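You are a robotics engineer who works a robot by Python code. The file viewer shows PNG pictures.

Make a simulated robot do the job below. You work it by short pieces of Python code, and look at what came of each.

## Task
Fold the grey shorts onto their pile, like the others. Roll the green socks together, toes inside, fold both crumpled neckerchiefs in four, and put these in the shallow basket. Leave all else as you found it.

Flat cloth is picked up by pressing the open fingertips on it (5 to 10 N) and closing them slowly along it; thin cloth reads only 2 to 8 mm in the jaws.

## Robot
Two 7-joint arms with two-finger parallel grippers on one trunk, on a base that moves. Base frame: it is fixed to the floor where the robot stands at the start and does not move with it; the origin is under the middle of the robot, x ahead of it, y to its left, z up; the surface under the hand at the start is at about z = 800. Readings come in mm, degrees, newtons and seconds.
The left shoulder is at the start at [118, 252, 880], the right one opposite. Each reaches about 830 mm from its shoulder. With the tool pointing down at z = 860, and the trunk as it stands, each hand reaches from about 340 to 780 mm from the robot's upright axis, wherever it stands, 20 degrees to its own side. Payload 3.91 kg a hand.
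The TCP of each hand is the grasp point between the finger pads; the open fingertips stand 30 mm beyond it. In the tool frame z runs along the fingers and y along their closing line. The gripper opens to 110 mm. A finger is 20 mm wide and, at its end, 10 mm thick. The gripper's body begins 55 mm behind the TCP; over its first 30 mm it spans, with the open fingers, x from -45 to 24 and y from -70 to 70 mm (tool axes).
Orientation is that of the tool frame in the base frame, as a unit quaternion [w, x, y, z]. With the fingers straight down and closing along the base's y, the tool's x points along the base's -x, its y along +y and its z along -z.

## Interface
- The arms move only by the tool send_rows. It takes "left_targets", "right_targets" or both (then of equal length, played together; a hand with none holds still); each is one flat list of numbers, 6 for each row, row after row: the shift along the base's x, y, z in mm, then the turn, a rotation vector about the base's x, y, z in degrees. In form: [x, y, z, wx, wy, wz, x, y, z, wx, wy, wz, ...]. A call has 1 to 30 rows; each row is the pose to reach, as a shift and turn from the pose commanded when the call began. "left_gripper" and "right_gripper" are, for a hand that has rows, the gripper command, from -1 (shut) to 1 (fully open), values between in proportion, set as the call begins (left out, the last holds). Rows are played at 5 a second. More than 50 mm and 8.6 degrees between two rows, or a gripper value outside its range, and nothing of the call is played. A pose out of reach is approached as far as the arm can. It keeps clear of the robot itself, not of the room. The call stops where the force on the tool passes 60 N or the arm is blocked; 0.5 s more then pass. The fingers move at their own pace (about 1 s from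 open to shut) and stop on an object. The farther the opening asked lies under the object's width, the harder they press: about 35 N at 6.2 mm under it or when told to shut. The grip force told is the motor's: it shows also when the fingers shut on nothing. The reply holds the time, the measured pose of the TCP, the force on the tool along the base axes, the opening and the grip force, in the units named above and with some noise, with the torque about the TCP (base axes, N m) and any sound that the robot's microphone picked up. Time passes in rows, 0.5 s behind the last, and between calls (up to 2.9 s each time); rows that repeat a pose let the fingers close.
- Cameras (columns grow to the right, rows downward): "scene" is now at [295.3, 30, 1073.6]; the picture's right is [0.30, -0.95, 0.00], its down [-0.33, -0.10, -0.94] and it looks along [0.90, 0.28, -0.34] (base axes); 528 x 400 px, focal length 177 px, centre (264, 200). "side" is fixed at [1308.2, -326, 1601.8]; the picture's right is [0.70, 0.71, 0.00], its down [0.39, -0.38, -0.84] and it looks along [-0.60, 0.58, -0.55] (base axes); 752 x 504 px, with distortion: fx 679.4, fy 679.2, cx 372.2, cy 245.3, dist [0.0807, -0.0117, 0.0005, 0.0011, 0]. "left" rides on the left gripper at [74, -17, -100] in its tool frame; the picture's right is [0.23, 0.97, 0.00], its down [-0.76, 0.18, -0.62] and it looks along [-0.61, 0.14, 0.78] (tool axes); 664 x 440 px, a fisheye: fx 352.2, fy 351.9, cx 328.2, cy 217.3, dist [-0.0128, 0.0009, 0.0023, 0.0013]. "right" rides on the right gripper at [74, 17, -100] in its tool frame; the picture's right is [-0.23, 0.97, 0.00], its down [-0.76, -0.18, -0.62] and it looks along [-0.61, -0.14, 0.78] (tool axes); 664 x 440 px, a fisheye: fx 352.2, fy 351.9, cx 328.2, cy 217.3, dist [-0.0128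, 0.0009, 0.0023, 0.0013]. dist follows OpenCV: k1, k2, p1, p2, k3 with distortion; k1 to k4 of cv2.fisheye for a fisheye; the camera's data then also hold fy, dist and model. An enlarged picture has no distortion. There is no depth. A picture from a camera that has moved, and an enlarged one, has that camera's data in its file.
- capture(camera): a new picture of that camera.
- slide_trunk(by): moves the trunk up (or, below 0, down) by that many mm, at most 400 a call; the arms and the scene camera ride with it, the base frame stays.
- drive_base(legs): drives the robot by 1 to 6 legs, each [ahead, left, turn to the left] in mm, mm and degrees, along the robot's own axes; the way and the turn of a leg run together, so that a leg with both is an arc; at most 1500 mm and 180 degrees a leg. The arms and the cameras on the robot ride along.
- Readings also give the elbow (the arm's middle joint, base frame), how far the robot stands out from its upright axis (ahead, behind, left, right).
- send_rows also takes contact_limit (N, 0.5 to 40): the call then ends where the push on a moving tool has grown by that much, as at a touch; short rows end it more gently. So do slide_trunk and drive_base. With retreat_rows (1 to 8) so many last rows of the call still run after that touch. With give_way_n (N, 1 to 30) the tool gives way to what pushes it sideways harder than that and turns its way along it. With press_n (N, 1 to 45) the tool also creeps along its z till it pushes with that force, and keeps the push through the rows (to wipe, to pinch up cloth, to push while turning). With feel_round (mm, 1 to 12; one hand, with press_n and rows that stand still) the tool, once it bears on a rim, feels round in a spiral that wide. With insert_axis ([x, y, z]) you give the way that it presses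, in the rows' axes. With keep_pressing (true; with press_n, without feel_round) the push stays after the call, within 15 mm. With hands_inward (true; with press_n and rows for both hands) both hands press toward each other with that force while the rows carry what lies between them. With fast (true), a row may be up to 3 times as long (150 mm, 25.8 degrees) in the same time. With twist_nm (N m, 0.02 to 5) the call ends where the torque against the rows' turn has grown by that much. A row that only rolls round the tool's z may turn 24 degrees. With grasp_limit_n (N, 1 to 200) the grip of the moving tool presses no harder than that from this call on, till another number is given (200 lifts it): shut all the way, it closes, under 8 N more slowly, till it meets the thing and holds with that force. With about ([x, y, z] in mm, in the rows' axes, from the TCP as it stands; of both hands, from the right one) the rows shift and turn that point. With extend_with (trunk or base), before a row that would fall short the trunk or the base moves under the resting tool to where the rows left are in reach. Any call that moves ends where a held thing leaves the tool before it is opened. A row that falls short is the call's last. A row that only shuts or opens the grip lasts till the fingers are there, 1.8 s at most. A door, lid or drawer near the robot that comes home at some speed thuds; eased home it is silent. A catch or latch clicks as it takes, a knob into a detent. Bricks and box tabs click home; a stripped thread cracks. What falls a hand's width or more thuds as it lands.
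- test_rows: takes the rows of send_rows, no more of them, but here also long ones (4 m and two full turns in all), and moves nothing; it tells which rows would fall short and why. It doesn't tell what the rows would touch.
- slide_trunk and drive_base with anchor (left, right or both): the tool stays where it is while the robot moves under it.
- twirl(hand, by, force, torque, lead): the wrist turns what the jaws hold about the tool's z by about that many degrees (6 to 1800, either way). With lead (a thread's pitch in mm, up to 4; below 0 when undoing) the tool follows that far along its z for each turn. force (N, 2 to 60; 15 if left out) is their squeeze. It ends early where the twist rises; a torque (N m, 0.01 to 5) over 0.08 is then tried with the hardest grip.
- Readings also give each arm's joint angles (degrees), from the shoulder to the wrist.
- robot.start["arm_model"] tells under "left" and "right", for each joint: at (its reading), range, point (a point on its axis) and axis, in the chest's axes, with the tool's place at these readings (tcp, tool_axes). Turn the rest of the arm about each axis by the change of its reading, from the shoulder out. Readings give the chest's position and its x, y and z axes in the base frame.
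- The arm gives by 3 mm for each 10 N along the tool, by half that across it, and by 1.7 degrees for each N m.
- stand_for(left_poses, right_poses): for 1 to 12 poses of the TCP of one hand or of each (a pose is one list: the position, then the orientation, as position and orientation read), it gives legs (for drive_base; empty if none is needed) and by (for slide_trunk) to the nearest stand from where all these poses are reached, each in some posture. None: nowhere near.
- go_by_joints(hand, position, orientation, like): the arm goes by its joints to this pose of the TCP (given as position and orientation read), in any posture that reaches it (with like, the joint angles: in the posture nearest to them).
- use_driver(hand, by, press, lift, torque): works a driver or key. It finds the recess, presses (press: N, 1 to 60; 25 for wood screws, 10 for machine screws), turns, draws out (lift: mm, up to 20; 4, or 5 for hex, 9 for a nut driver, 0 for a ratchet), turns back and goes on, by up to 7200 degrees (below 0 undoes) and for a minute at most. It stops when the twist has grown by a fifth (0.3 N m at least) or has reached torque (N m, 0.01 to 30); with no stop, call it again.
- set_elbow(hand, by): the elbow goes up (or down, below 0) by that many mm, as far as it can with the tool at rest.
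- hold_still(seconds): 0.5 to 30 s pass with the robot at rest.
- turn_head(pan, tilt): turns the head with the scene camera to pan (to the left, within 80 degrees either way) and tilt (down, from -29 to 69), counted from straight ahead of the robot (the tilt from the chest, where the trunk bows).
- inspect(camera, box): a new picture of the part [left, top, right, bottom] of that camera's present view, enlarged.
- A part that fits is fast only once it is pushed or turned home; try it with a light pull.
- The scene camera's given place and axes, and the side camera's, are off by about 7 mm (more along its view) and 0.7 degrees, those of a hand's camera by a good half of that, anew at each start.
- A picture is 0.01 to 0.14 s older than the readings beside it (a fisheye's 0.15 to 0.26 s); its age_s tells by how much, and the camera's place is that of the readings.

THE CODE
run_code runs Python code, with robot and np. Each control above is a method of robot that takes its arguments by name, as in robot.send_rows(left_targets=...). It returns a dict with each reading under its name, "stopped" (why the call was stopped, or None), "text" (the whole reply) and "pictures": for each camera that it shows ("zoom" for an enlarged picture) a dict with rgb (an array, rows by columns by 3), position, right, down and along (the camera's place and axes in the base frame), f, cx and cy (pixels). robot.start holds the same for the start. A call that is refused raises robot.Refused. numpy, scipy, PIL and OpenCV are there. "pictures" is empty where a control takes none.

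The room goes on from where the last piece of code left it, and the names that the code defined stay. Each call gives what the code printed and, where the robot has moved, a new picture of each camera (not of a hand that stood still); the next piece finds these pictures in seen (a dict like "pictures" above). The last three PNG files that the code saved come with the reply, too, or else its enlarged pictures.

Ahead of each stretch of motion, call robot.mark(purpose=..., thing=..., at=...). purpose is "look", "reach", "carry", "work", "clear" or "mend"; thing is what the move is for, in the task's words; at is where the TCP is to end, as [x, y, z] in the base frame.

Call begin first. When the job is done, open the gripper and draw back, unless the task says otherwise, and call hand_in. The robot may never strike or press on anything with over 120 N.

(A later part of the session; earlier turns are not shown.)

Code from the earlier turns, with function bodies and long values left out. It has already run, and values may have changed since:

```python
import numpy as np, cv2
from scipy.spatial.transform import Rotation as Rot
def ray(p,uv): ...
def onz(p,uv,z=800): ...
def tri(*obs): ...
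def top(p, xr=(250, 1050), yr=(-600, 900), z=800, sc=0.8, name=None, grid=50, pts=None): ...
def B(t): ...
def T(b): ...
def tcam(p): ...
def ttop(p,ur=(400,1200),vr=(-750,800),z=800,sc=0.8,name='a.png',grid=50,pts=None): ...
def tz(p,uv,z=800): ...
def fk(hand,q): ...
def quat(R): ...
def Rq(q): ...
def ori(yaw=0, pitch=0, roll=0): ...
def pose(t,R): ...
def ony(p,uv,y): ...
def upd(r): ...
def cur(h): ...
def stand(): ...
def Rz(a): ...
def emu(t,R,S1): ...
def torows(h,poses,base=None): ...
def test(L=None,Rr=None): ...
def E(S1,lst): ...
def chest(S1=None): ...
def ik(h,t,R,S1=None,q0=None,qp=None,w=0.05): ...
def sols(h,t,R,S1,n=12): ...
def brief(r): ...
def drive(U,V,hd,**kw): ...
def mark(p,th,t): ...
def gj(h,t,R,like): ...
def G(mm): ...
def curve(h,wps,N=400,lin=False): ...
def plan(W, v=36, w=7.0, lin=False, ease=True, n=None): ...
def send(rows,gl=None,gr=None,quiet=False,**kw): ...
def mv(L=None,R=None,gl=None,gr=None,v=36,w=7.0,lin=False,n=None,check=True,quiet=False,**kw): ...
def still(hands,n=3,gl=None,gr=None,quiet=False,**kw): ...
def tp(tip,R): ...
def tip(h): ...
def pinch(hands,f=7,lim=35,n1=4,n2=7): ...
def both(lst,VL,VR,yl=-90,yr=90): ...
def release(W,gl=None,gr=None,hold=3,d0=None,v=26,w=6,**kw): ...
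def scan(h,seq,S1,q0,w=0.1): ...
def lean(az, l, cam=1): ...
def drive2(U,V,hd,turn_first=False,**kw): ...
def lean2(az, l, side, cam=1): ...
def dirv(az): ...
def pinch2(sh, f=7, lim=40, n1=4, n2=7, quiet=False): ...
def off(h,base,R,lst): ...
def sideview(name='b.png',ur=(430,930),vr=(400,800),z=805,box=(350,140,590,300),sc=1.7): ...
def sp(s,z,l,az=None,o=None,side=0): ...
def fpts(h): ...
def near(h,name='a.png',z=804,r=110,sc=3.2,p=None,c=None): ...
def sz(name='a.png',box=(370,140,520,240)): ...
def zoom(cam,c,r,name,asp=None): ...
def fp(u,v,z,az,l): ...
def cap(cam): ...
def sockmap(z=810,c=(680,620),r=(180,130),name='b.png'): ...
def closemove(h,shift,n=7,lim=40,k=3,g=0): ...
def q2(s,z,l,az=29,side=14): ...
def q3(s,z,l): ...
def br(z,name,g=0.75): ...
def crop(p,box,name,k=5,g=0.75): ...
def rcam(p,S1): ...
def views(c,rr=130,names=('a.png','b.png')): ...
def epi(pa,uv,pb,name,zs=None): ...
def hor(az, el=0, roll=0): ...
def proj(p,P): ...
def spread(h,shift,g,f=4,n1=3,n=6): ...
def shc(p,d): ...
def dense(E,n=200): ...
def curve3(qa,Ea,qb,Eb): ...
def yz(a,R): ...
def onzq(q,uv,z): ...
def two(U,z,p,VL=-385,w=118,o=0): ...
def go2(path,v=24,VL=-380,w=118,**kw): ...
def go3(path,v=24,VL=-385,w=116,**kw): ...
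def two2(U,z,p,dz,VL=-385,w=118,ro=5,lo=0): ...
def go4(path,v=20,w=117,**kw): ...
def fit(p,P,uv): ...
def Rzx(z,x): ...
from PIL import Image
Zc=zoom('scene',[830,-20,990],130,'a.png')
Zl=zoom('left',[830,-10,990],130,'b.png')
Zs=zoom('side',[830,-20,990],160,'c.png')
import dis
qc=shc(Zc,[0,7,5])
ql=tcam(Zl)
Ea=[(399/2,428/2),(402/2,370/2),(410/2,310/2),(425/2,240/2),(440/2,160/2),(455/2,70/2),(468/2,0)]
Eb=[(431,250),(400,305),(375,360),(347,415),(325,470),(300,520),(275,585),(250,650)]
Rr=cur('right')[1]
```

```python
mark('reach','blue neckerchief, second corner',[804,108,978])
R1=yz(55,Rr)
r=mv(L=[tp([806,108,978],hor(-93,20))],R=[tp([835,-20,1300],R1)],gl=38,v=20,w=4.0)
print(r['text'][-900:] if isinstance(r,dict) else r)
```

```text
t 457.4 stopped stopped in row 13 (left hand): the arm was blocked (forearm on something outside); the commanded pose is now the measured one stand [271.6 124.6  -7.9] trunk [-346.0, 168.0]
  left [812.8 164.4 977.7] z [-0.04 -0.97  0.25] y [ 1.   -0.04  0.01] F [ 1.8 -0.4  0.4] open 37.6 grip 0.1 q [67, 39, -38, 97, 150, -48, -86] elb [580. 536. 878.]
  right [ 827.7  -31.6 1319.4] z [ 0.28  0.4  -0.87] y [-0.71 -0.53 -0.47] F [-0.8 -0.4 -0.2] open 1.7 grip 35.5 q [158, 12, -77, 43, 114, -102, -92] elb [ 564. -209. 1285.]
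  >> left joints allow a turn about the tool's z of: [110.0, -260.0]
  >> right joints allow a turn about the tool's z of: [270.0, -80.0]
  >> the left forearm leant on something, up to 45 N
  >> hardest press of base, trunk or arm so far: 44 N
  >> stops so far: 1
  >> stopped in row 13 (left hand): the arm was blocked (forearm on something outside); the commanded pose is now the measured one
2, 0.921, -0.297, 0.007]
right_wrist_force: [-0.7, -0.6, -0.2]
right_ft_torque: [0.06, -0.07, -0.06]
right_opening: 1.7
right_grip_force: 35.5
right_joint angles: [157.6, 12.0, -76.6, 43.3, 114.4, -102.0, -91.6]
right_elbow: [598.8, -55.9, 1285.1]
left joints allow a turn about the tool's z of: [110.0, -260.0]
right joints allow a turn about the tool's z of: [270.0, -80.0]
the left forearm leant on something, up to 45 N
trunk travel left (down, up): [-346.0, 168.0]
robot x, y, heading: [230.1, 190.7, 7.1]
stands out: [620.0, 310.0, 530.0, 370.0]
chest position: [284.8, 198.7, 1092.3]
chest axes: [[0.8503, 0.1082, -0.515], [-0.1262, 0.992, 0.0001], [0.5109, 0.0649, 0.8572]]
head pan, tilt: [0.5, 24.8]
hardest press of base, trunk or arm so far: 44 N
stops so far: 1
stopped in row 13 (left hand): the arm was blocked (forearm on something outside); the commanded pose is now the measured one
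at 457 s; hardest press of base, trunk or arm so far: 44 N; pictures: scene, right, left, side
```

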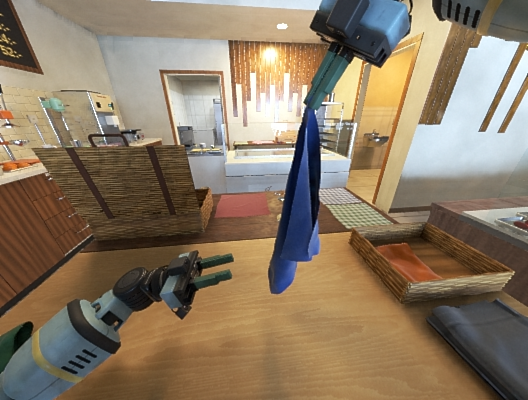

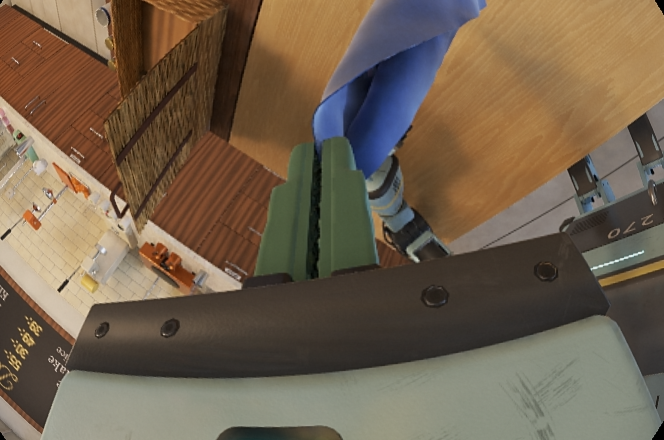

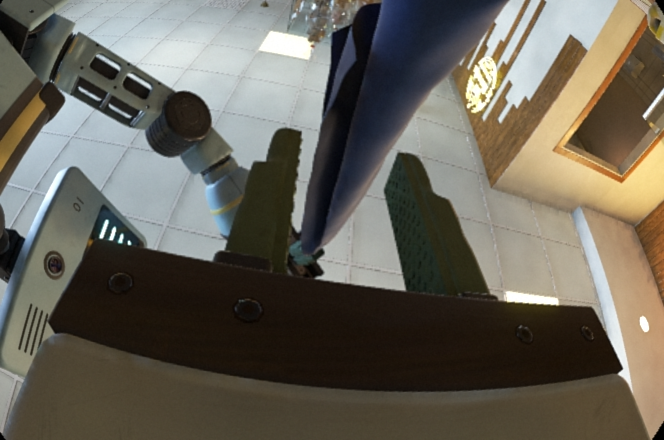

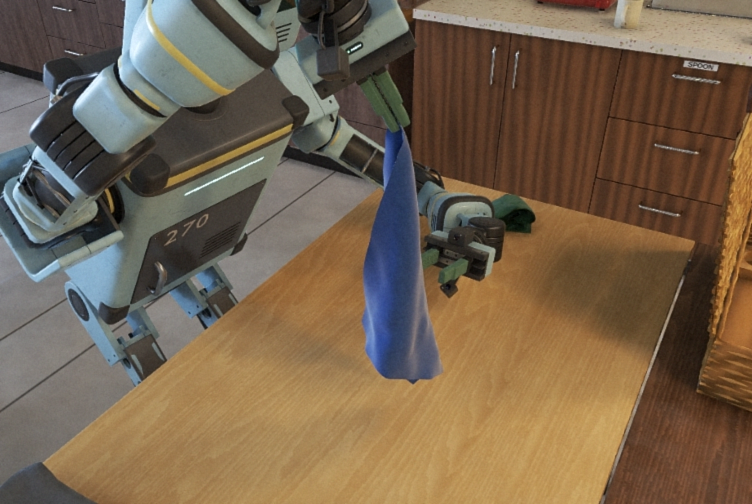

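```python
mark('mend','left forearm off the table',cur('left')[0])
r=robot.set_elbow(hand='left',by=130)
try: upd(r)
except Exception as e: print(e)
brief(r)
print(tip('left'),tip('right'))
```

```text
t 458.2 stopped None stand [271.6 124.6  -7.8] trunk [-346.0, 168.0]
  left [813.3 164.7 978. ] z [-0.04 -0.97  0.25] y [ 1.   -0.04  0.01] F [ 1.5 -0.4  0.6] open 37.6 grip 0.2 q [73, 44, -48, 97, 161, -45, -94] elb [590. 553. 906.]
  right [ 828.1  -31.5 1319.2] z [ 0.27  0.4  -0.87] y [-0.71 -0.53 -0.47] F [-0.9 -0.3 -0.2] open 1.7 grip 35.1 q [158, 12, -77, 43, 114, -102, -92] elb [ 564. -209. 1285.]
  >> left hand out of reach, approached as far as the arm can: row 1
  >> hardest press of base, trunk or arm so far: 44 N
  >> stops so far: 1
[812.24989856 135.67405163 985.48930699] [ 836.27198952  -19.43494319 1292.98416127]
at 458 s; hardest press of base, trunk or arm so far: 44 N; pictures: scene, side
```

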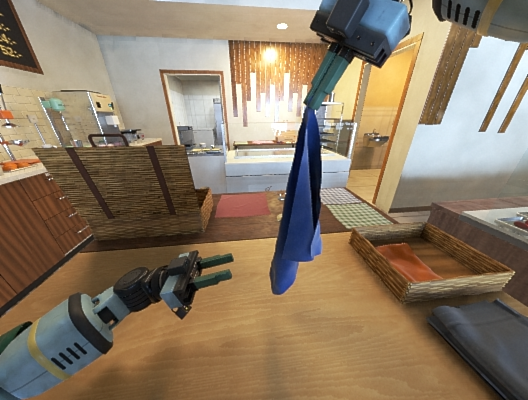

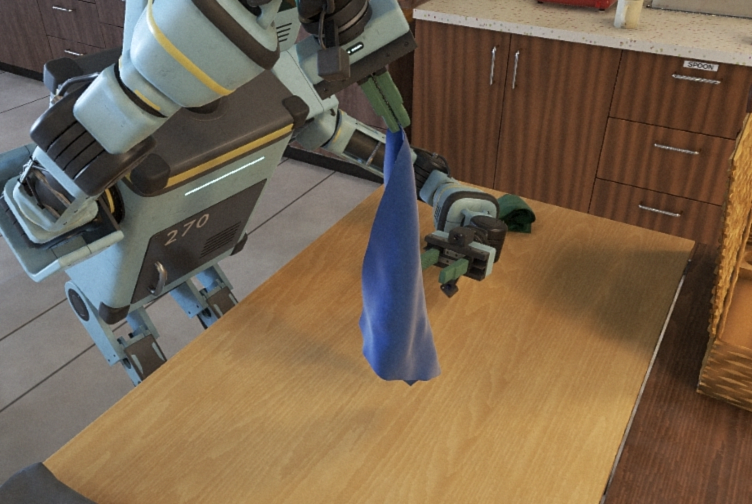

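```python
mark('mend','left forearm clear of the table',cur('left')[0]+[0,0,70])
r=robot.slide_trunk(by=70)
upd(r); brief(r)
print(tip('left'),tip('right'))
c=tip('right')+[-28,50,-306]
Zc=zoom('scene',c+[0,-15,10],110,'a.png')
Zl=zoom('left',c+[0,-15,10],80,'b.png')
Zr=zoom('right',c+[0,-15,10],90,'c.png')
Image.fromarray(Zc['rgb']).resize((Zc['rgb'].shape[1]*2,Zc['rgb'].shape[0]*2),Image.LANCZOS).save('a.png')
br(Zl,'b.png',0.55)
br(Zr,'c.png',0.8)
```

```text
t 459.6 stopped None stand [271.6 124.6  -7.8] trunk [-416.0, 98.0]
  left [ 813.8  164.6 1046.7] z [-0.04 -0.97  0.25] y [ 1.   -0.04  0.  ] F [ 2.1 -0.6  0.5] open 37.6 grip 0.0 q [53, 17, -11, 93, 118, -68, -67] elb [549. 437. 884.]
  right [ 829.3  -31.7 1387.3] z [ 0.27  0.4  -0.87] y [-0.71 -0.53 -0.47] F [-1.  -0.3  0.1] open 1.7 grip 35.1 q [142, 3, -39, 37, 77, -115, -94] elb [ 581. -169. 1322.]
  >> hardest press of base, trunk or arm so far: 44 N
  >> stops so far: 1
[ 812.68991207  135.55796355 1054.23440666] [ 837.53228689  -19.60046584 1361.11182005]
at 460 s; hardest press of base, trunk or arm so far: 44 N; pictures: scene, right, left, side, a.png, b.png, c.png
```

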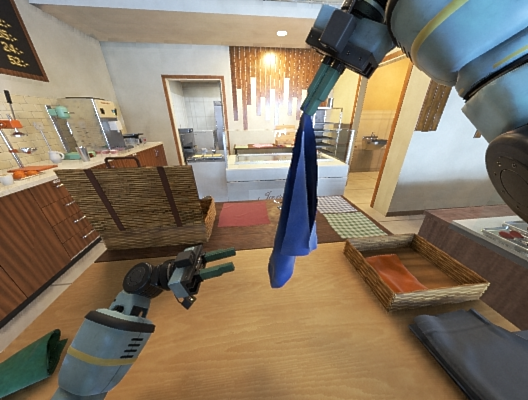

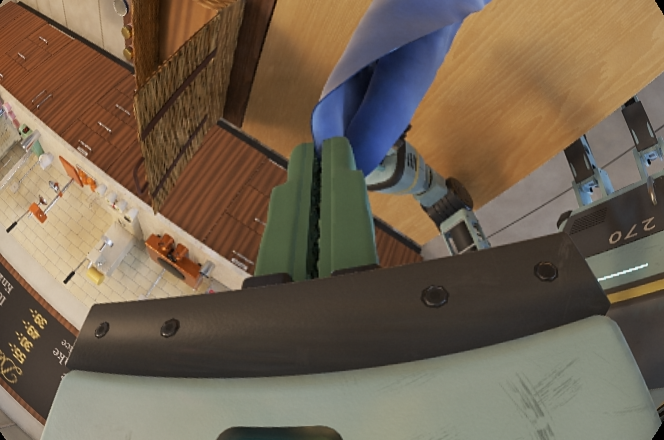

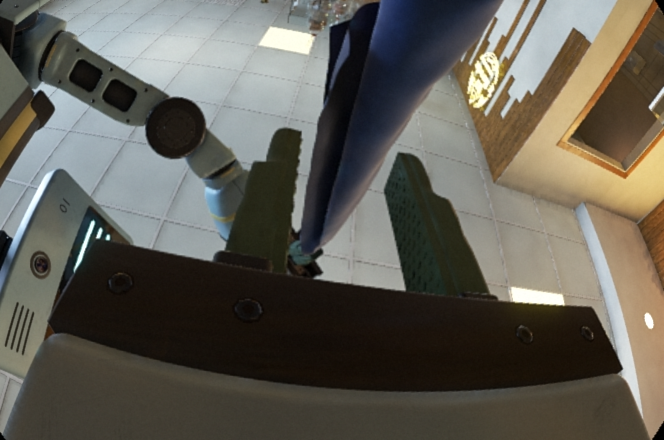

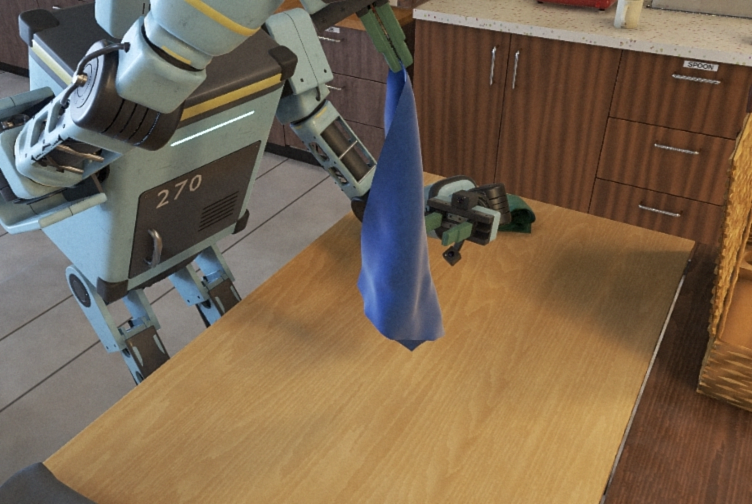

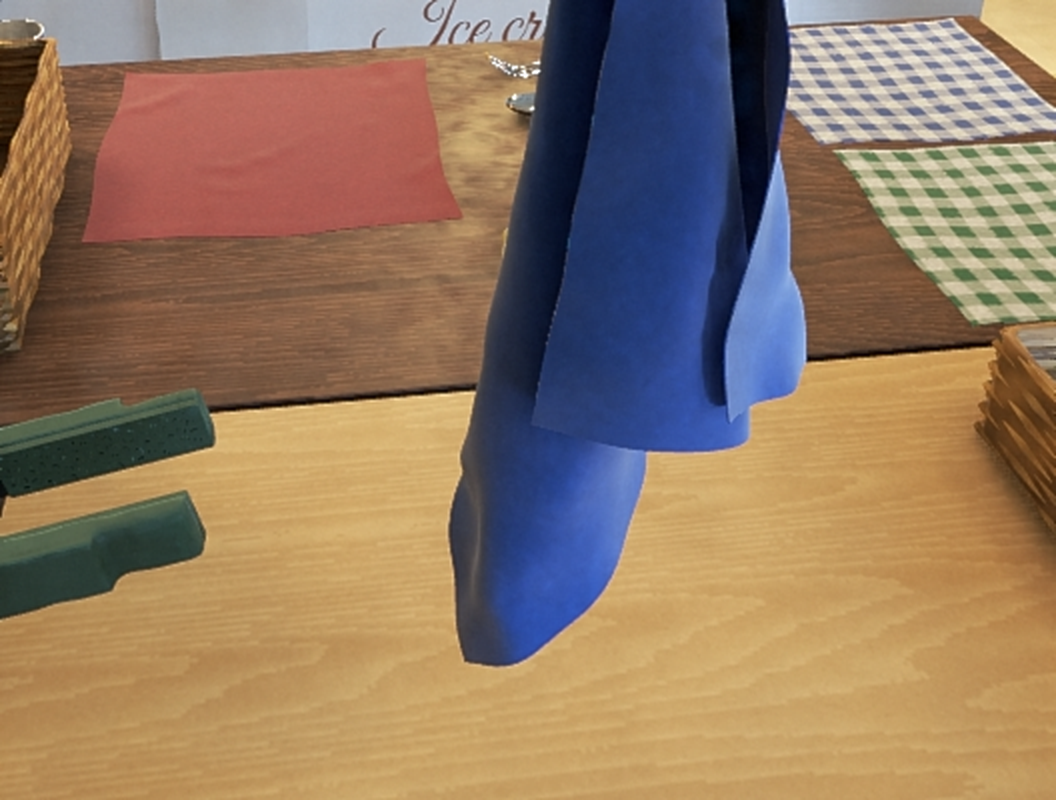

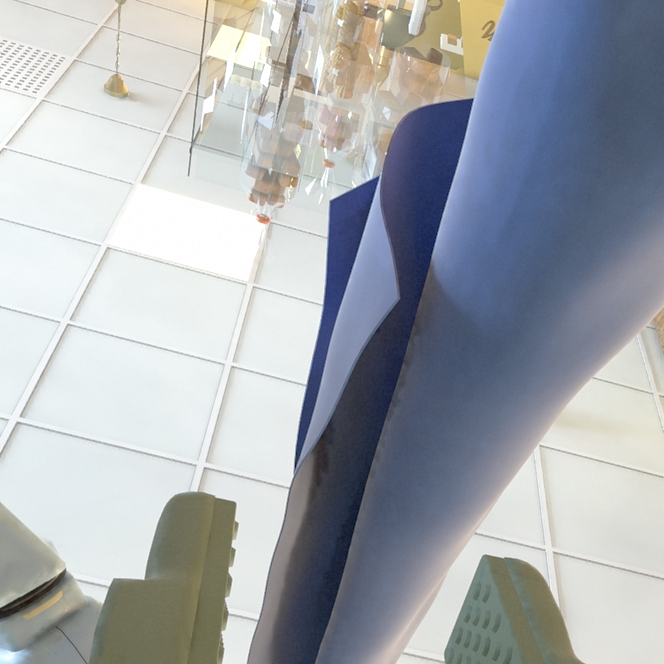

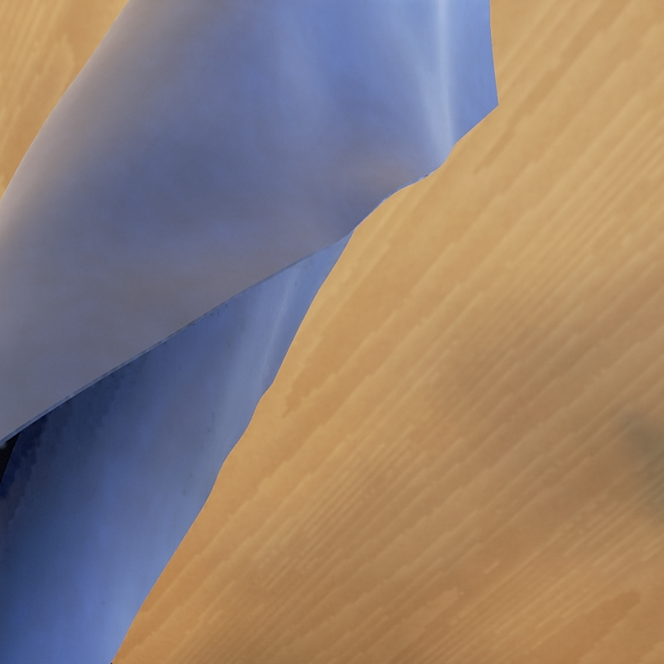

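```python
pL,RL=cur('left')
RT=np.array([T(RL[:,i]) for i in range(3)]).T
print(np.round(RT,2))
ql=tcam(Zl)
for d in ([0,7,5],[0,0,0]):
    qc=shc(Zc,d)
    print(d,'A',tri((qc,(532/2,426/2)),(ql,(400,298))))
    for sy in (1,-1):
        P=[pL+RT@[sx*10,sy*(18.8+k),30] for sx in (1,-1) for k in (0,10)]
        print(sy,np.round(proj(qc,P)*2).tolist(), np.round(proj(ql,P)).tolist())
qc=shc(Zc,[0,7,5])
np.set_printoptions(suppress=True)
Ea=np.array([(532,426),(580,440),(630,449),(690,452),(740,447)])/2
Eb=[(400,298),(394,255),(383,215),(380,180),(390,140),(410,112),(470,98)]
print(curve3(qc,Ea,ql,Eb))
Ea=np.array([(532,426),(545,360),(560,280),(575,200),(592,140),(600,70),(612,0)])/2
Eb=[(400,298),(368,340),(345,385),(328,425),(297,465),(283,520),(270,580),(250,660)]
print(curve3(qc,Ea,ql,Eb))
```

```text
[[-0.    1.   -0.04]
 [-0.25 -0.04 -0.97]
 [-0.97  0.    0.25]]
[0, 7, 5] A (array([-1083.1,   789. ,    20.3]), [6.3, 6.3])
1 [[6073.0, 8078.0], [6022.0, 8028.0], [6162.0, 8070.0], [6109.0, 8020.0]] [[-483103319731.0, -1952496956464.0], [-482015478456.0, -1959267252686.0], [-483065469367.0, -1963604696449.0], [-481977628093.0, -1970374992670.0]]
-1 [[6277.0, 8277.0], [6334.0, 8332.0], [6370.0, 8268.0], [6428.0, 8324.0]] [[-487193602924.0, -1927040642671.0], [-488281444198.0, -1920270346449.0], [-487155752560.0, -1938148382656.0], [-488243593835.0, -1931378086434.0]]
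[0, 0, 0] A (array([-1081. ,   785.8,    14.1]), [7.2, 7.2])
1 [[6008.0, 7936.0], [5958.0, 7888.0], [6095.0, 7927.0], [6044.0, 7880.0]] [[-483103319731.0, -1952496956464.0], [-482015478456.0, -1959267252686.0], [-483065469367.0, -1963604696449.0], [-481977628093.0, -1970374992670.0]]
-1 [[6205.0, 8125.0], [6261.0, 8178.0], [6296.0, 8117.0], [6353.0, 8170.0]] [[-487193602924.0, -1927040642671.0], [-488281444198.0, -1920270346449.0], [-487155752560.0, -1938148382656.0], [-488243593835.0, -1931378086434.0]]
[[-1076.2   788.2    22.1     0.1]
 [-1067.7   788.9    37.5     0.1]
 [-1047.4   805.4    51.2     0. ]
 [-1047.1   801.8    72.9     5.6]
 [-1044.8   805.1    90.5    10.2]]
[[-1078.4   785.6    22.8    12.6]
 [-1100.7   792.5    31.7     0.1]
 [-1136.9   786.3    44.9     0.1]
 [-1168.2   783.     56.5     0.3]
 [-1187.5   784.9    65.7     0.2]
 [-1210.4   785.7    72.6     0.4]
 [-1231.7   786.9    80.3     0.1]]
at 460 s; hardest press of base, trunk or arm so far: 44 N; pictures: none, as the robot has not moved
```

```python
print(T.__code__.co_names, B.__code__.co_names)
dis.dis(T); dis.dis(B)
```

```text
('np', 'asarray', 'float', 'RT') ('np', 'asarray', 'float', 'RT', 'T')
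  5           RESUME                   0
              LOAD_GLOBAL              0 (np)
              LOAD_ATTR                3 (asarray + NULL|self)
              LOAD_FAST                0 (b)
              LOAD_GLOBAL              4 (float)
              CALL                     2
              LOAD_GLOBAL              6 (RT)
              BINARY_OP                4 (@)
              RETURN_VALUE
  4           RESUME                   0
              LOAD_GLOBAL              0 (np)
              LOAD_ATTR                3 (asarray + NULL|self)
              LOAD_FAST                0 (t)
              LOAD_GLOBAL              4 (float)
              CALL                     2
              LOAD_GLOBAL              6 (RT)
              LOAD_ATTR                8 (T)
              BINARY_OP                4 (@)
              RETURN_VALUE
at 460 s; hardest press of base, trunk or arm so far: 44 N; pictures: none, as the robot has not moved
```

```python
RT=Rot.from_euler('z',15,degrees=True).as_matrix()
print(T([459.1,221.7,1282.4]),'(expect 500.8,95.3)', tip('left'), stand())
def axT(h):
    R_=cur(h)[1]; return RT.T@R_
pL_=cur('left')[0]; AL_=axT('left'); print(np.round(AL_,2))
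ql=tcam(Zl)
for d_ in ([0,7,5],[0,0,0]):
    qc=shc(Zc,d_)
    print(d_,'A',tri((qc,(532/2,426/2)),(ql,(400,298))))
    for sy in (1,-1):
        P_=[pL_+AL_@[sx*10,sy*(18.8+k),30] for sx in (1,-1) for k in (0,10)]
        print(sy,np.round(proj(qc,P_)*2).tolist(), np.round(proj(ql,P_)).tolist())
qc=shc(Zc,[0,7,5])
Ea=np.array([(532,426),(580,440),(630,449),(690,452),(740,447)])/2
Eb=[(400,298),(394,255),(383,215),(380,180),(390,140),(410,112),(470,98)]
print(curve3(qc,Ea,ql,Eb))
Ea=np.array([(532,426),(545,360),(560,280),(575,200),(592,140),(600,70),(612,0)])/2
Eb=[(400,298),(368,340),(345,385),(328,425),(297,465),(283,520),(270,580),(250,660)]
print(curve3(qc,Ea,ql,Eb))
```

```text
[ 500.83672915   95.32193208 1282.4       ] (expect 500.8,95.3) [ 812.68991207  135.55796355 1054.23440666] [271.61632453 124.6477928   -7.8       ]
[[-0.    1.   -0.04]
 [-0.25 -0.04 -0.97]
 [-0.97  0.    0.25]]
[0, 7, 5] A (array([ 823.6,   20.9, 1053.6]), [4.3, 4.3])
1 [[215.0, 447.0], [216.0, 427.0], [196.0, 405.0], [198.0, 386.0]] [[433.0, 565.0], [490.0, 577.0], [398.0, 662.0], [451.0, 672.0]]
-1 [[208.0, 527.0], [207.0, 551.0], [189.0, 484.0], [186.0, 507.0]] [[208.0, 518.0], [146.0, 504.0], [190.0, 622.0], [132.0, 611.0]]
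[0, 0, 0] A (array([ 822.1,   15.9, 1053.6]), [7.2, 7.2])
1 [[194.0, 438.0], [196.0, 418.0], [175.0, 395.0], [177.0, 377.0]] [[433.0, 565.0], [490.0, 577.0], [398.0, 662.0], [451.0, 672.0]]
-1 [[186.0, 518.0], [184.0, 541.0], [165.0, 474.0], [163.0, 497.0]] [[208.0, 518.0], [146.0, 504.0], [190.0, 622.0], [132.0, 611.0]]
[[ 822.6   18.8 1049.2    0.1]
 [ 817.7    2.1 1045.2    0.1]
 [ 832.5  -22.2 1024.8    0. ]
 [ 818.8  -40.2 1033.7    3.6]
 [ 816.7  -58.3 1035.9    8.2]]
[[ 820.7   19.3 1050.9    8.5]
 [ 821.2   15.7 1079.6    0.1]
 [ 812.3   14.4 1119.3    0.1]
 [ 812.5   11.  1149.6    0.3]
 [ 813.3    6.5 1170.8    0.2]
 [ 813.9    5.3 1194.8    0.3]
 [ 813.8    3.1 1217.9    0.5]]
at 460 s; hardest press of base, trunk or arm so far: 44 N; pictures: none, as the robot has not moved
```

```python
Pm=pL_+AL_@[10,0,30]
print(proj(ql,Pm))
qlf=fit(ql,Pm,(357,529))
print(qlf['position'],ql['position'],proj(qlf,Pm))
print('A',tri((qc,(532/2,426/2)),(qlf,(400,298))))
Ea=np.array([(532,426),(580,440),(630,449),(690,452),(740,447)])/2
Eb=[(400,298),(394,255),(383,215),(380,180),(390,140),(410,112),(470,98)]
print(curve3(qc,Ea,qlf,Eb))
Ea=np.array([(532,426),(545,360),(560,280),(575,200),(592,140),(600,70),(612,0)])/2
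Eb=[(400,298),(368,340),(345,385),(328,425),(297,465),(283,520),(270,580),(250,660)]
print(curve3(qc,Ea,qlf,Eb))
# tube silhouettes: where does the left-camera ray along the tube's near side cut V planes
def atV(q,uv,V):
    d=ray(q,uv); o=np.array(q['position']); return o+d*(V-o[1])/d[1]
for uv in [(432,262),(405,350),(380,430),(360,500)]:
    print(uv,[np.round(atV(qlf,uv,V)).tolist() for V in (30,15,0)])
def atU(q,uv,U):
    d=ray(q,uv); o=np.array(q['position']); return o+d*(U-o[0])/d[0]
for uv in [(478,390),(490,320),(505,250)]:
    print(uv,[np.round(atU(qc,np.array(uv)/2,U)).tolist() for U in (840,855,870)])
```

```text
[[322.87392787 541.62500708]]
shift [-23.9  89.  107. ]
[ 811.08020789  117.45924102 1057.16775685] [799.1946     243.65557931 950.2       ] [[-1.06101766e+09  3.77926434e+09]]
A (array([ 792.1,   30.7, 1090.5]), [10.5, 10.5])
[[ 789.3   27.1 1079.3    7.5]
 [ 781.9   13.  1078.5   14.6]
 [ 775.2   -1.6 1079.1   20.1]
 [ 769.   -19.  1081.5   24.2]
 [ 765.3  -33.6 1085.1   25.5]]
[[ 784.9   28.2 1083.2   21. ]
 [ 795.8   22.3 1100.3    3.1]
 [ 790.8   20.2 1134.8    0.1]
 [ 790.7   17.1 1163.4    0.1]
 [ 791.2   13.  1183.3    3.3]
 [ 795.5   10.7 1203.9   16.7]
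 [ 798.4    7.8 1224.5   28.9]]
Traceback (most recent call last):
  File "code196", line 17, in <module>
    print(uv,[np.round(atV(qlf,uv,V)).tolist() for V in (30,15,0)])
                       ~~~^^^^^^^^^^
  File "code196", line 15, in atV
    d=ray(q,uv); o=np.array(q['position']); return o+d*(V-o[1])/d[1]
                                                                ~^^^
IndexError: index 1 is out of bounds for axis 0 with size 1
at 460 s; hardest press of base, trunk or arm so far: 44 N; pictures: none, as the robot has not moved
```

```python
qlf=fit(Zl,Pm,(357,529))
print(qlf['position'],ql['position'],proj(qlf,Pm))
print('A',tri((qc,(532/2,426/2)),(qlf,(400,298))))
Ea=np.array([(532,426),(580,440),(630,449),(690,452),(740,447)])/2
Eb=[(400,298),(394,255),(383,215),(380,180),(390,140),(410,112),(470,98)]
print(curve3(qc,Ea,qlf,Eb))
Ea=np.array([(532,426),(545,360),(560,280),(575,200),(592,140),(600,70),(612,0)])/2
Eb=[(400,298),(368,340),(345,385),(328,425),(297,465),(283,520),(270,580),(250,660)]
print(curve3(qc,Ea,qlf,Eb))
def atK(q,uv,k,val):
    d=np.ravel(ray(q,uv)); o=np.array(q['position']); return o+d*(val-o[k])/d[k]
for uv in [(432,262),(405,350),(380,430),(360,500)]:
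    print(uv,[np.round(atK(qlf,uv,1,V_)).tolist() for V_ in (30,15,0)])
for uv in [(478,390),(490,320),(505,250)]:
    print(uv,[np.round(atK(qc,np.array(uv)/2,0,U_)).tolist() for U_ in (840,855,870)])
```

```text
shift [-4.9  1.5  2.9]
[794.31379903 245.19363764 953.06299154] [799.1946     243.65557931 950.2       ] [[357. 529.]]
A (array([ 819.1,   21.8, 1057.1]), [3.8, 3.8])
[[ 818.3   19.9 1053.1    0. ]
 [ 813.3    3.4 1049.3    0.1]
 [ 811.7  -14.7 1044.6    0.1]
 [ 814.9  -38.6 1037.5    2.3]
 [ 812.8  -56.4 1039.7    6.9]]
[[ 816.5   20.3 1054.7    7.7]
 [ 815.9   17.1 1083.9    0.1]
 [ 807.3   15.8 1122.9    0.1]
 [ 807.6   12.3 1152.7    0.2]
 [ 808.7    7.8 1173.4    0.3]
 [ 808.8    6.8 1197.3    0.1]
 [ 809.2    4.5 1219.9    0.1]]
(432, 262) [[826.0, 30.0, 1046.0], [828.0, 15.0, 1053.0], [830.0, 0.0, 1059.0]]
(405, 350) [[826.0, 30.0, 1069.0], [828.0, 15.0, 1077.0], [830.0, 0.0, 1085.0]]
(380, 430) [[826.0, 30.0, 1093.0], [829.0, 15.0, 1103.0], [831.0, 0.0, 1113.0]]
(360, 500) [[827.0, 30.0, 1118.0], [830.0, 15.0, 1129.0], [832.0, 0.0, 1141.0]]
(478, 390) [[840.0, 36.0, 1053.0], [855.0, 33.0, 1040.0], [870.0, 30.0, 1027.0]]
(490, 320) [[840.0, 32.0, 1084.0], [855.0, 29.0, 1073.0], [870.0, 26.0, 1061.0]]
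(505, 250) [[840.0, 27.0, 1114.0], [855.0, 24.0, 1103.0], [870.0, 21.0, 1093.0]]
at 460 s; hardest press of base, trunk or arm so far: 44 N; pictures: none, as the robot has not moved
```

```python
mark('mend','left forearm clear of the table',cur('left')[0])
r=robot.set_elbow(hand='left',by=70); upd(r); brief(r)
mark('reach','blue neckerchief, second corner',[809,76,1046])
RA=hor(-93,15)
r=mv(L=[tp([808,47,1053],RA)],gl=28,v=20)
Zc=zoom('scene',[815,20,1060],60,'a.png')
Zl=zoom('left',[815,25,1060],45,'b.png')
Image.fromarray(Zc['rgb']).resize((Zc['rgb'].shape[1]*2,Zc['rgb'].shape[0]*2),Image.LANCZOS).save('a.png')
br(Zl,'b.png',0.55)
```

```text
t 461.4 stopped None stand [271.6 124.6  -7.8] trunk [-416.0, 98.0]
  left [ 813.2  164.9 1048.2] z [-0.03 -0.97  0.25] y [ 1.   -0.03  0.01] F [ 1.6 -0.3  0.5] open 37.6 grip 0.0 q [63, 38, -39, 94, 150, -50, -86] elb [575. 530. 952.]
  right [ 828.1  -31.2 1388.6] z [ 0.28  0.4  -0.87] y [-0.71 -0.53 -0.47] F [-0.8 -0.2  0. ] open 1.7 grip 35.1 q [142, 3, -39, 37, 77, -115, -94] elb [ 581. -169. 1323.]
  >> hardest press of base, trunk or arm so far: 44 N
  >> stops so far: 1
t 463.2 stopped None stand [271.6 124.6  -7.8] trunk [-416.0, 98.0]
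  left [ 809.6   75.6 1044.7] z [-0.05 -0.96  0.26] y [ 1.   -0.05 -0.  ] F [ 1.6 -0.3  0.5] open 27.7 grip 0.0 q [65, 24, -40, 90, 138, -46, -81] elb [593. 457. 928.]
  right [ 828.   -31.2 1388.7] z [ 0.28  0.4  -0.87] y [-0.71 -0.53 -0.47] F [-0.8 -0.4  0. ] open 1.7 grip 35.4 q [142, 3, -39, 37, 77, -115, -94] elb [ 581. -169. 1323.]
  >> left joints allow a turn about the tool's z of: [100.0, -270.0]
  >> hardest press of base, trunk or arm so far: 44 N
  >> stops so far: 1
at 463 s; hardest press of base, trunk or arm so far: 44 N; pictures: scene, left, side, a.png, b.png
```

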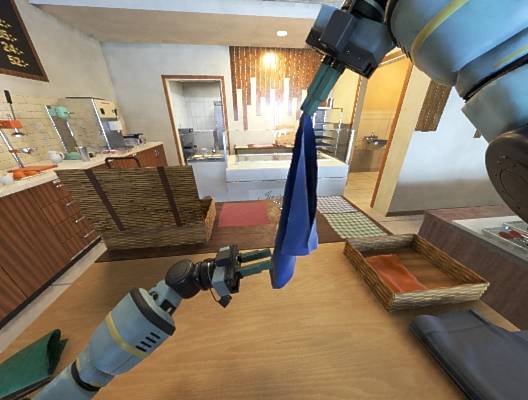

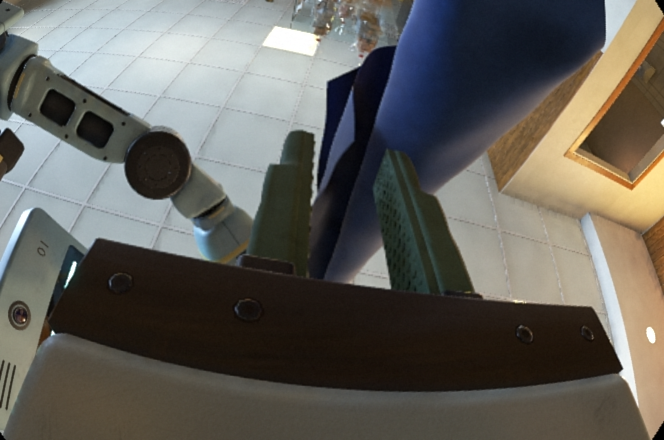

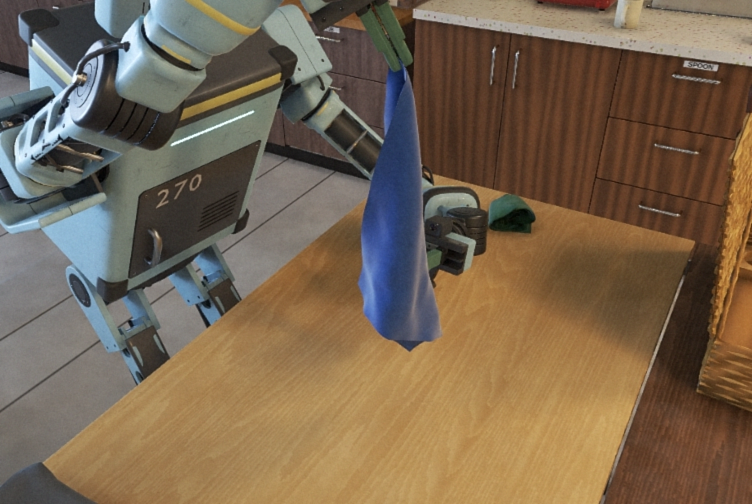

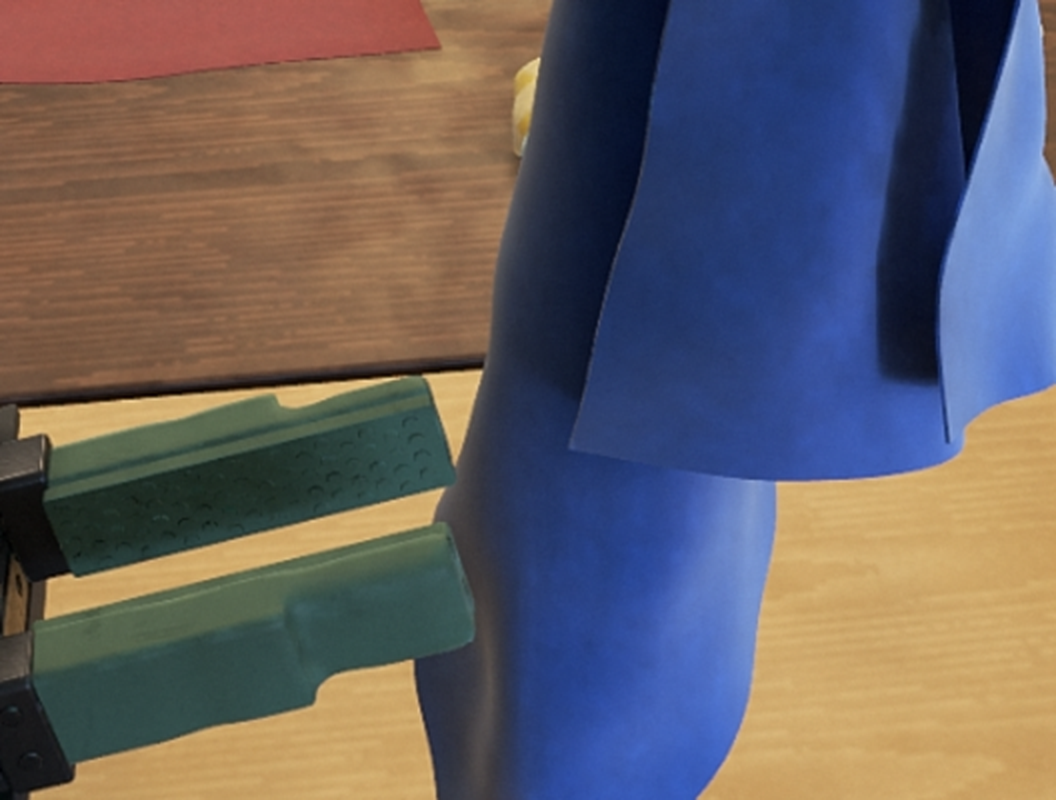

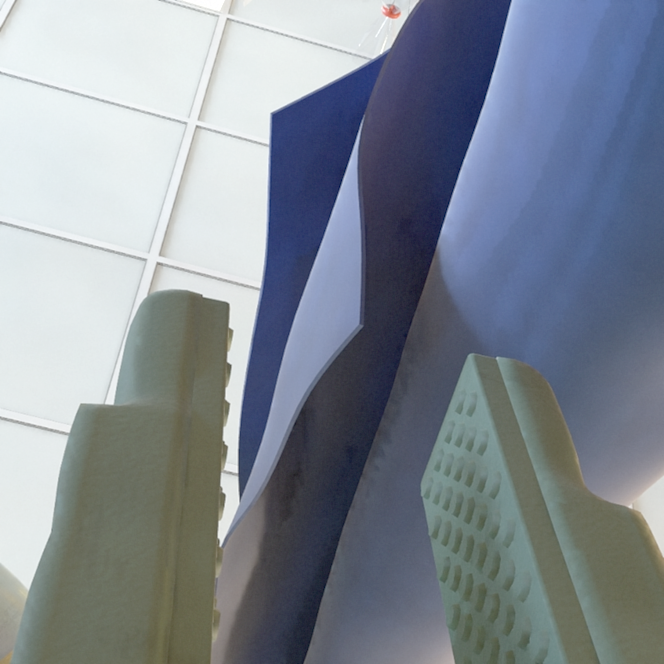

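```python
pL_=cur('left')[0]; AL_=axT('left')
qlf=fit(Zl,pL_+AL_@[10,0,30],(350,328))
print(proj(qlf,[pL_+AL_@[10,-13.85,30],pL_+AL_@[10,13.85,30],pL_+AL_@[-10,13.85,30]]))
qcf=fit(Zc,pL_+AL_@[10,13.85,30],(455/2,484/2))
print(proj(qcf,[pL_+AL_@[-10,13.85,30],pL_+AL_@[-10,-13.85,30],pL_+AL_@[10,-23.85,30]])*2)
A_=tri((qcf,(569/2,448/2)),(qlf,(362,324))); print(A_, 'tool', AL_.T@(A_[0]-pL_))
Ea=np.array([(569,448),(640,461),(720,474),(800,479),(880,474)])/2
Eb=[(362,324),(364,260),(360,190),(362,120),(380,60),(410,5)]
c1=curve3(qcf,Ea,qlf,Eb); print(c1); print(np.round((c1[:,:3]-pL_)@AL_))
Ea=np.array([(569,448),(588,370),(606,290),(630,210),(648,120),(668,0)])/2
Eb=[(362,324),(320,375),(295,420),(270,475),(230,530),(218,600),(215,660)]
c1=curve3(qcf,Ea,qlf,Eb); print(c1); print(np.round((c1[:,:3]-pL_)@AL_))
for uv in [(440,240),(405,350),(375,440)]:
    print(uv,[np.round(AL_.T@(atK(qlf,uv,1,V_)-pL_)).tolist() for V_ in (30,15,0)])
```

```text
shift [-6.1  2.1  3.8]
[[240.74788128 304.27448643]
 [456.26586689 351.07701029]
 [408.65189322 480.78692328]]
shift [4.4 8.5 3. ]
[[429.40571425 405.396005  ]
 [445.72411451 511.56109831]
 [479.34600678 635.16715395]]
(array([ 812.4,   24. , 1057.9]), [0.2, 0.2]) tool [ 0.5658726   5.59293062 53.08571966]
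[[ 812.4   23.8 1057.6    0. ]
 [ 810.8   10.6 1054.4    0.1]
 [ 808.6   -4.3 1051.6    0. ]
 [ 808.1  -19.7 1049.1    0. ]
 [ 810.6  -36.3 1046.2    0. ]]
[[  1.   6.  53.]
 [  7.   5.  65.]
 [ 14.   3.  79.]
 [ 20.   4.  93.]
 [ 27.   7. 108.]]
[[ 812.2   23.9 1057.7    0.5]
 [ 808.5   22.  1078.9    0.1]
 [ 807.4   19.8 1097.3    0.1]
 [ 804.5   17.2 1116.4    0. ]
 [ 805.1   14.8 1134.2    0. ]
 [ 807.5   12.  1156.2    0.1]]
[[  1.   5.  53.]
 [-19.   2.  61.]
 [-36.   1.  68.]
 [-54.  -2.  75.]
 [-71.  -1.  82.]
 [-91.   1.  90.]]
(440, 240) [[19.0, 10.0, 42.0], [13.0, 14.0, 59.0], [7.0, 18.0, 76.0]]
(405, 350) [[1.0, 11.0, 46.0], [-7.0, 16.0, 64.0], [-16.0, 20.0, 81.0]]
(375, 440) [[-17.0, 13.0, 51.0], [-27.0, 17.0, 69.0], [-38.0, 21.0, 87.0]]
at 463 s; hardest press of base, trunk or arm so far: 44 N; pictures: none, as the robot has not moved
```

```python
RLn=cur('left')[1]
w1=pL_+AL_@[-1,-4,12]; w2=pL_+AL_@[-2,-5,28]; w3=pL_+AL_@[-3,-10,47]
mark('reach','blue neckerchief, second corner',w3)
r=mv(L=[(w1,RLn),(w2,RLn),(w3,RLn)],v=9,quiet=True)
Zl=zoom('left',tip('left'),45,'b.png'); br(Zl,'b.png',0.55)
Zc=zoom('scene',tip('left'),60,'a.png')
brief(r)
```

```text
t 464.8 stopped None stand [271.6 124.6  -7.8] trunk [-416.0, 98.0]
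  left [ 796.8   31.2 1059.6] z [-0.05 -0.96  0.26] y [ 1.   -0.06 -0.  ] F [ 1.6 -0.4  0.5] open 27.7 grip 0.0 q [67, 21, -44, 91, 135, -40, -79] elb [605. 434. 933.]
  right [ 828.   -31.4 1389.1] z [ 0.28  0.4  -0.87] y [-0.71 -0.53 -0.47] F [-0.8 -0.4 -0.1] open 1.7 grip 34.5 q [142, 3, -39, 37, 77, -115, -94] elb [ 581. -169. 1323.]
  >> left joints allow a turn about the tool's z of: [110.0, -270.0]
  >> hardest press of base, trunk or arm so far: 44 N
  >> stops so far: 1
at 465 s; hardest press of base, trunk or arm so far: 44 N; pictures: scene, left, side, b.png, a.png
```

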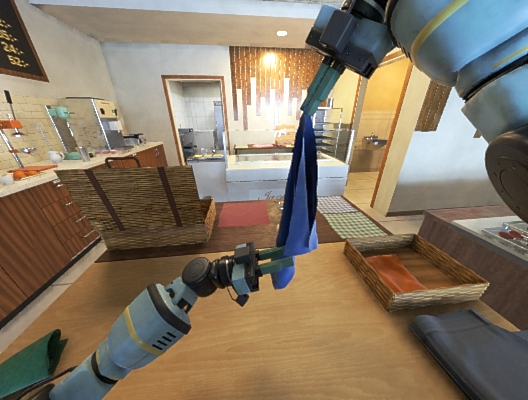

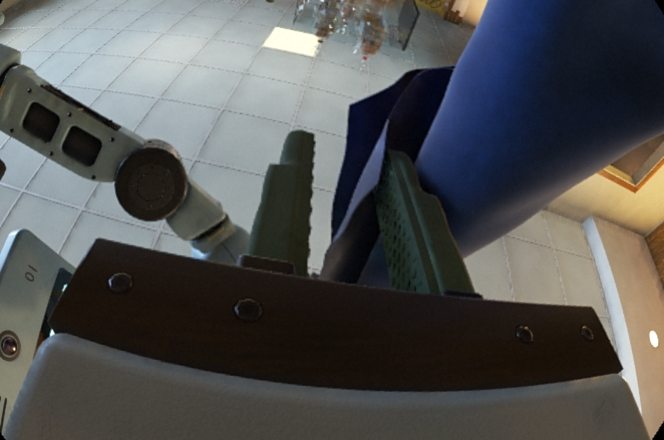

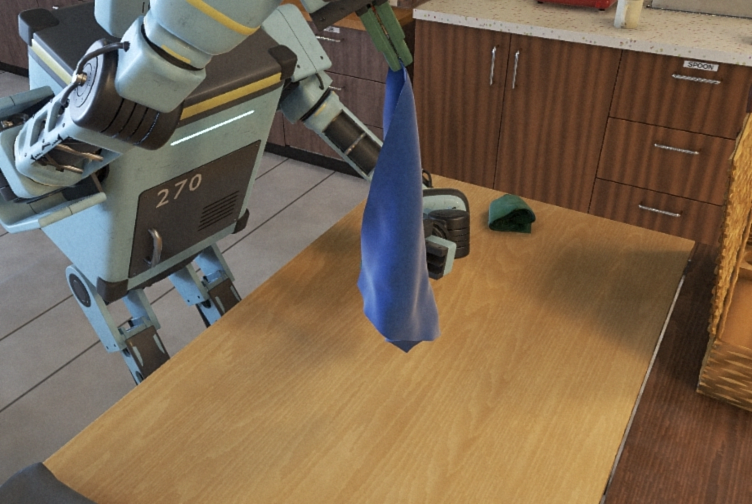

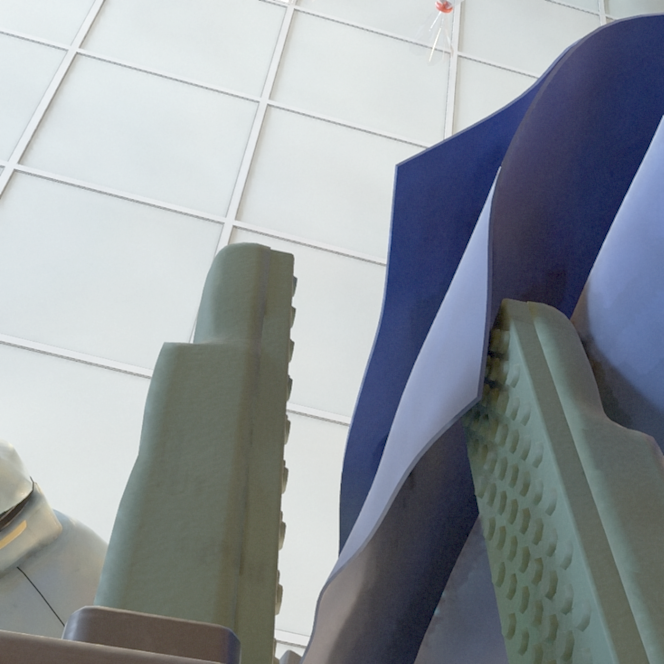

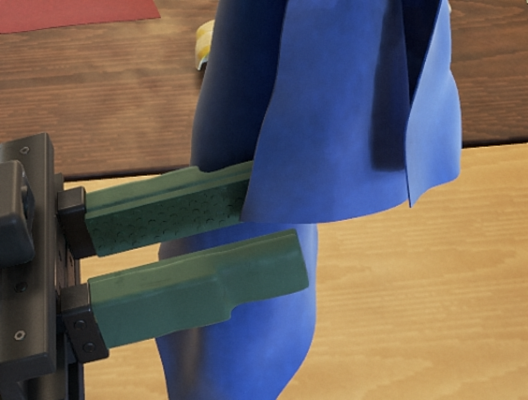

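```python
mark('reach','blue neckerchief, second corner',cur('left')[0])
r=still(['left'],n=3,gl=0)
Zl=zoom('left',tip('left'),45,'b.png'); br(Zl,'b.png',0.55)
Zc=zoom('scene',tip('left'),60,'a.png')
print(tip('left'),tip('right'),np.linalg.norm(tip('left')-tip('right')))
```

```text
t 467.6 stopped None stand [271.6 124.6  -7.8] trunk [-416.0, 98.0]
  left [ 797.    31.5 1059.6] z [-0.05 -0.96  0.26] y [ 1.   -0.06 -0.  ] F [ 1.5 -0.4  0.5] open 2.0 grip 10.6 q [67, 21, -44, 91, 135, -40, -79] elb [605. 434. 933.]
  right [ 828.   -31.4 1389.1] z [ 0.28  0.4  -0.87] y [-0.71 -0.53 -0.47] F [-0.8 -0.3  0. ] open 1.7 grip 35.2 q [142, 3, -39, 37, 77, -115, -94] elb [ 581. -169. 1323.]
  >> left joints allow a turn about the tool's z of: [110.0, -270.0]
  >> hardest press of base, trunk or arm so far: 44 N
  >> stops so far: 1
[ 795.40809566    2.55926446 1067.36700505] [ 836.25600927  -19.22713467 1362.9407988 ] 299.1773166294768
at 468 s; hardest press of base, trunk or arm so far: 44 N; pictures: scene, left, side, b.png, a.png
```

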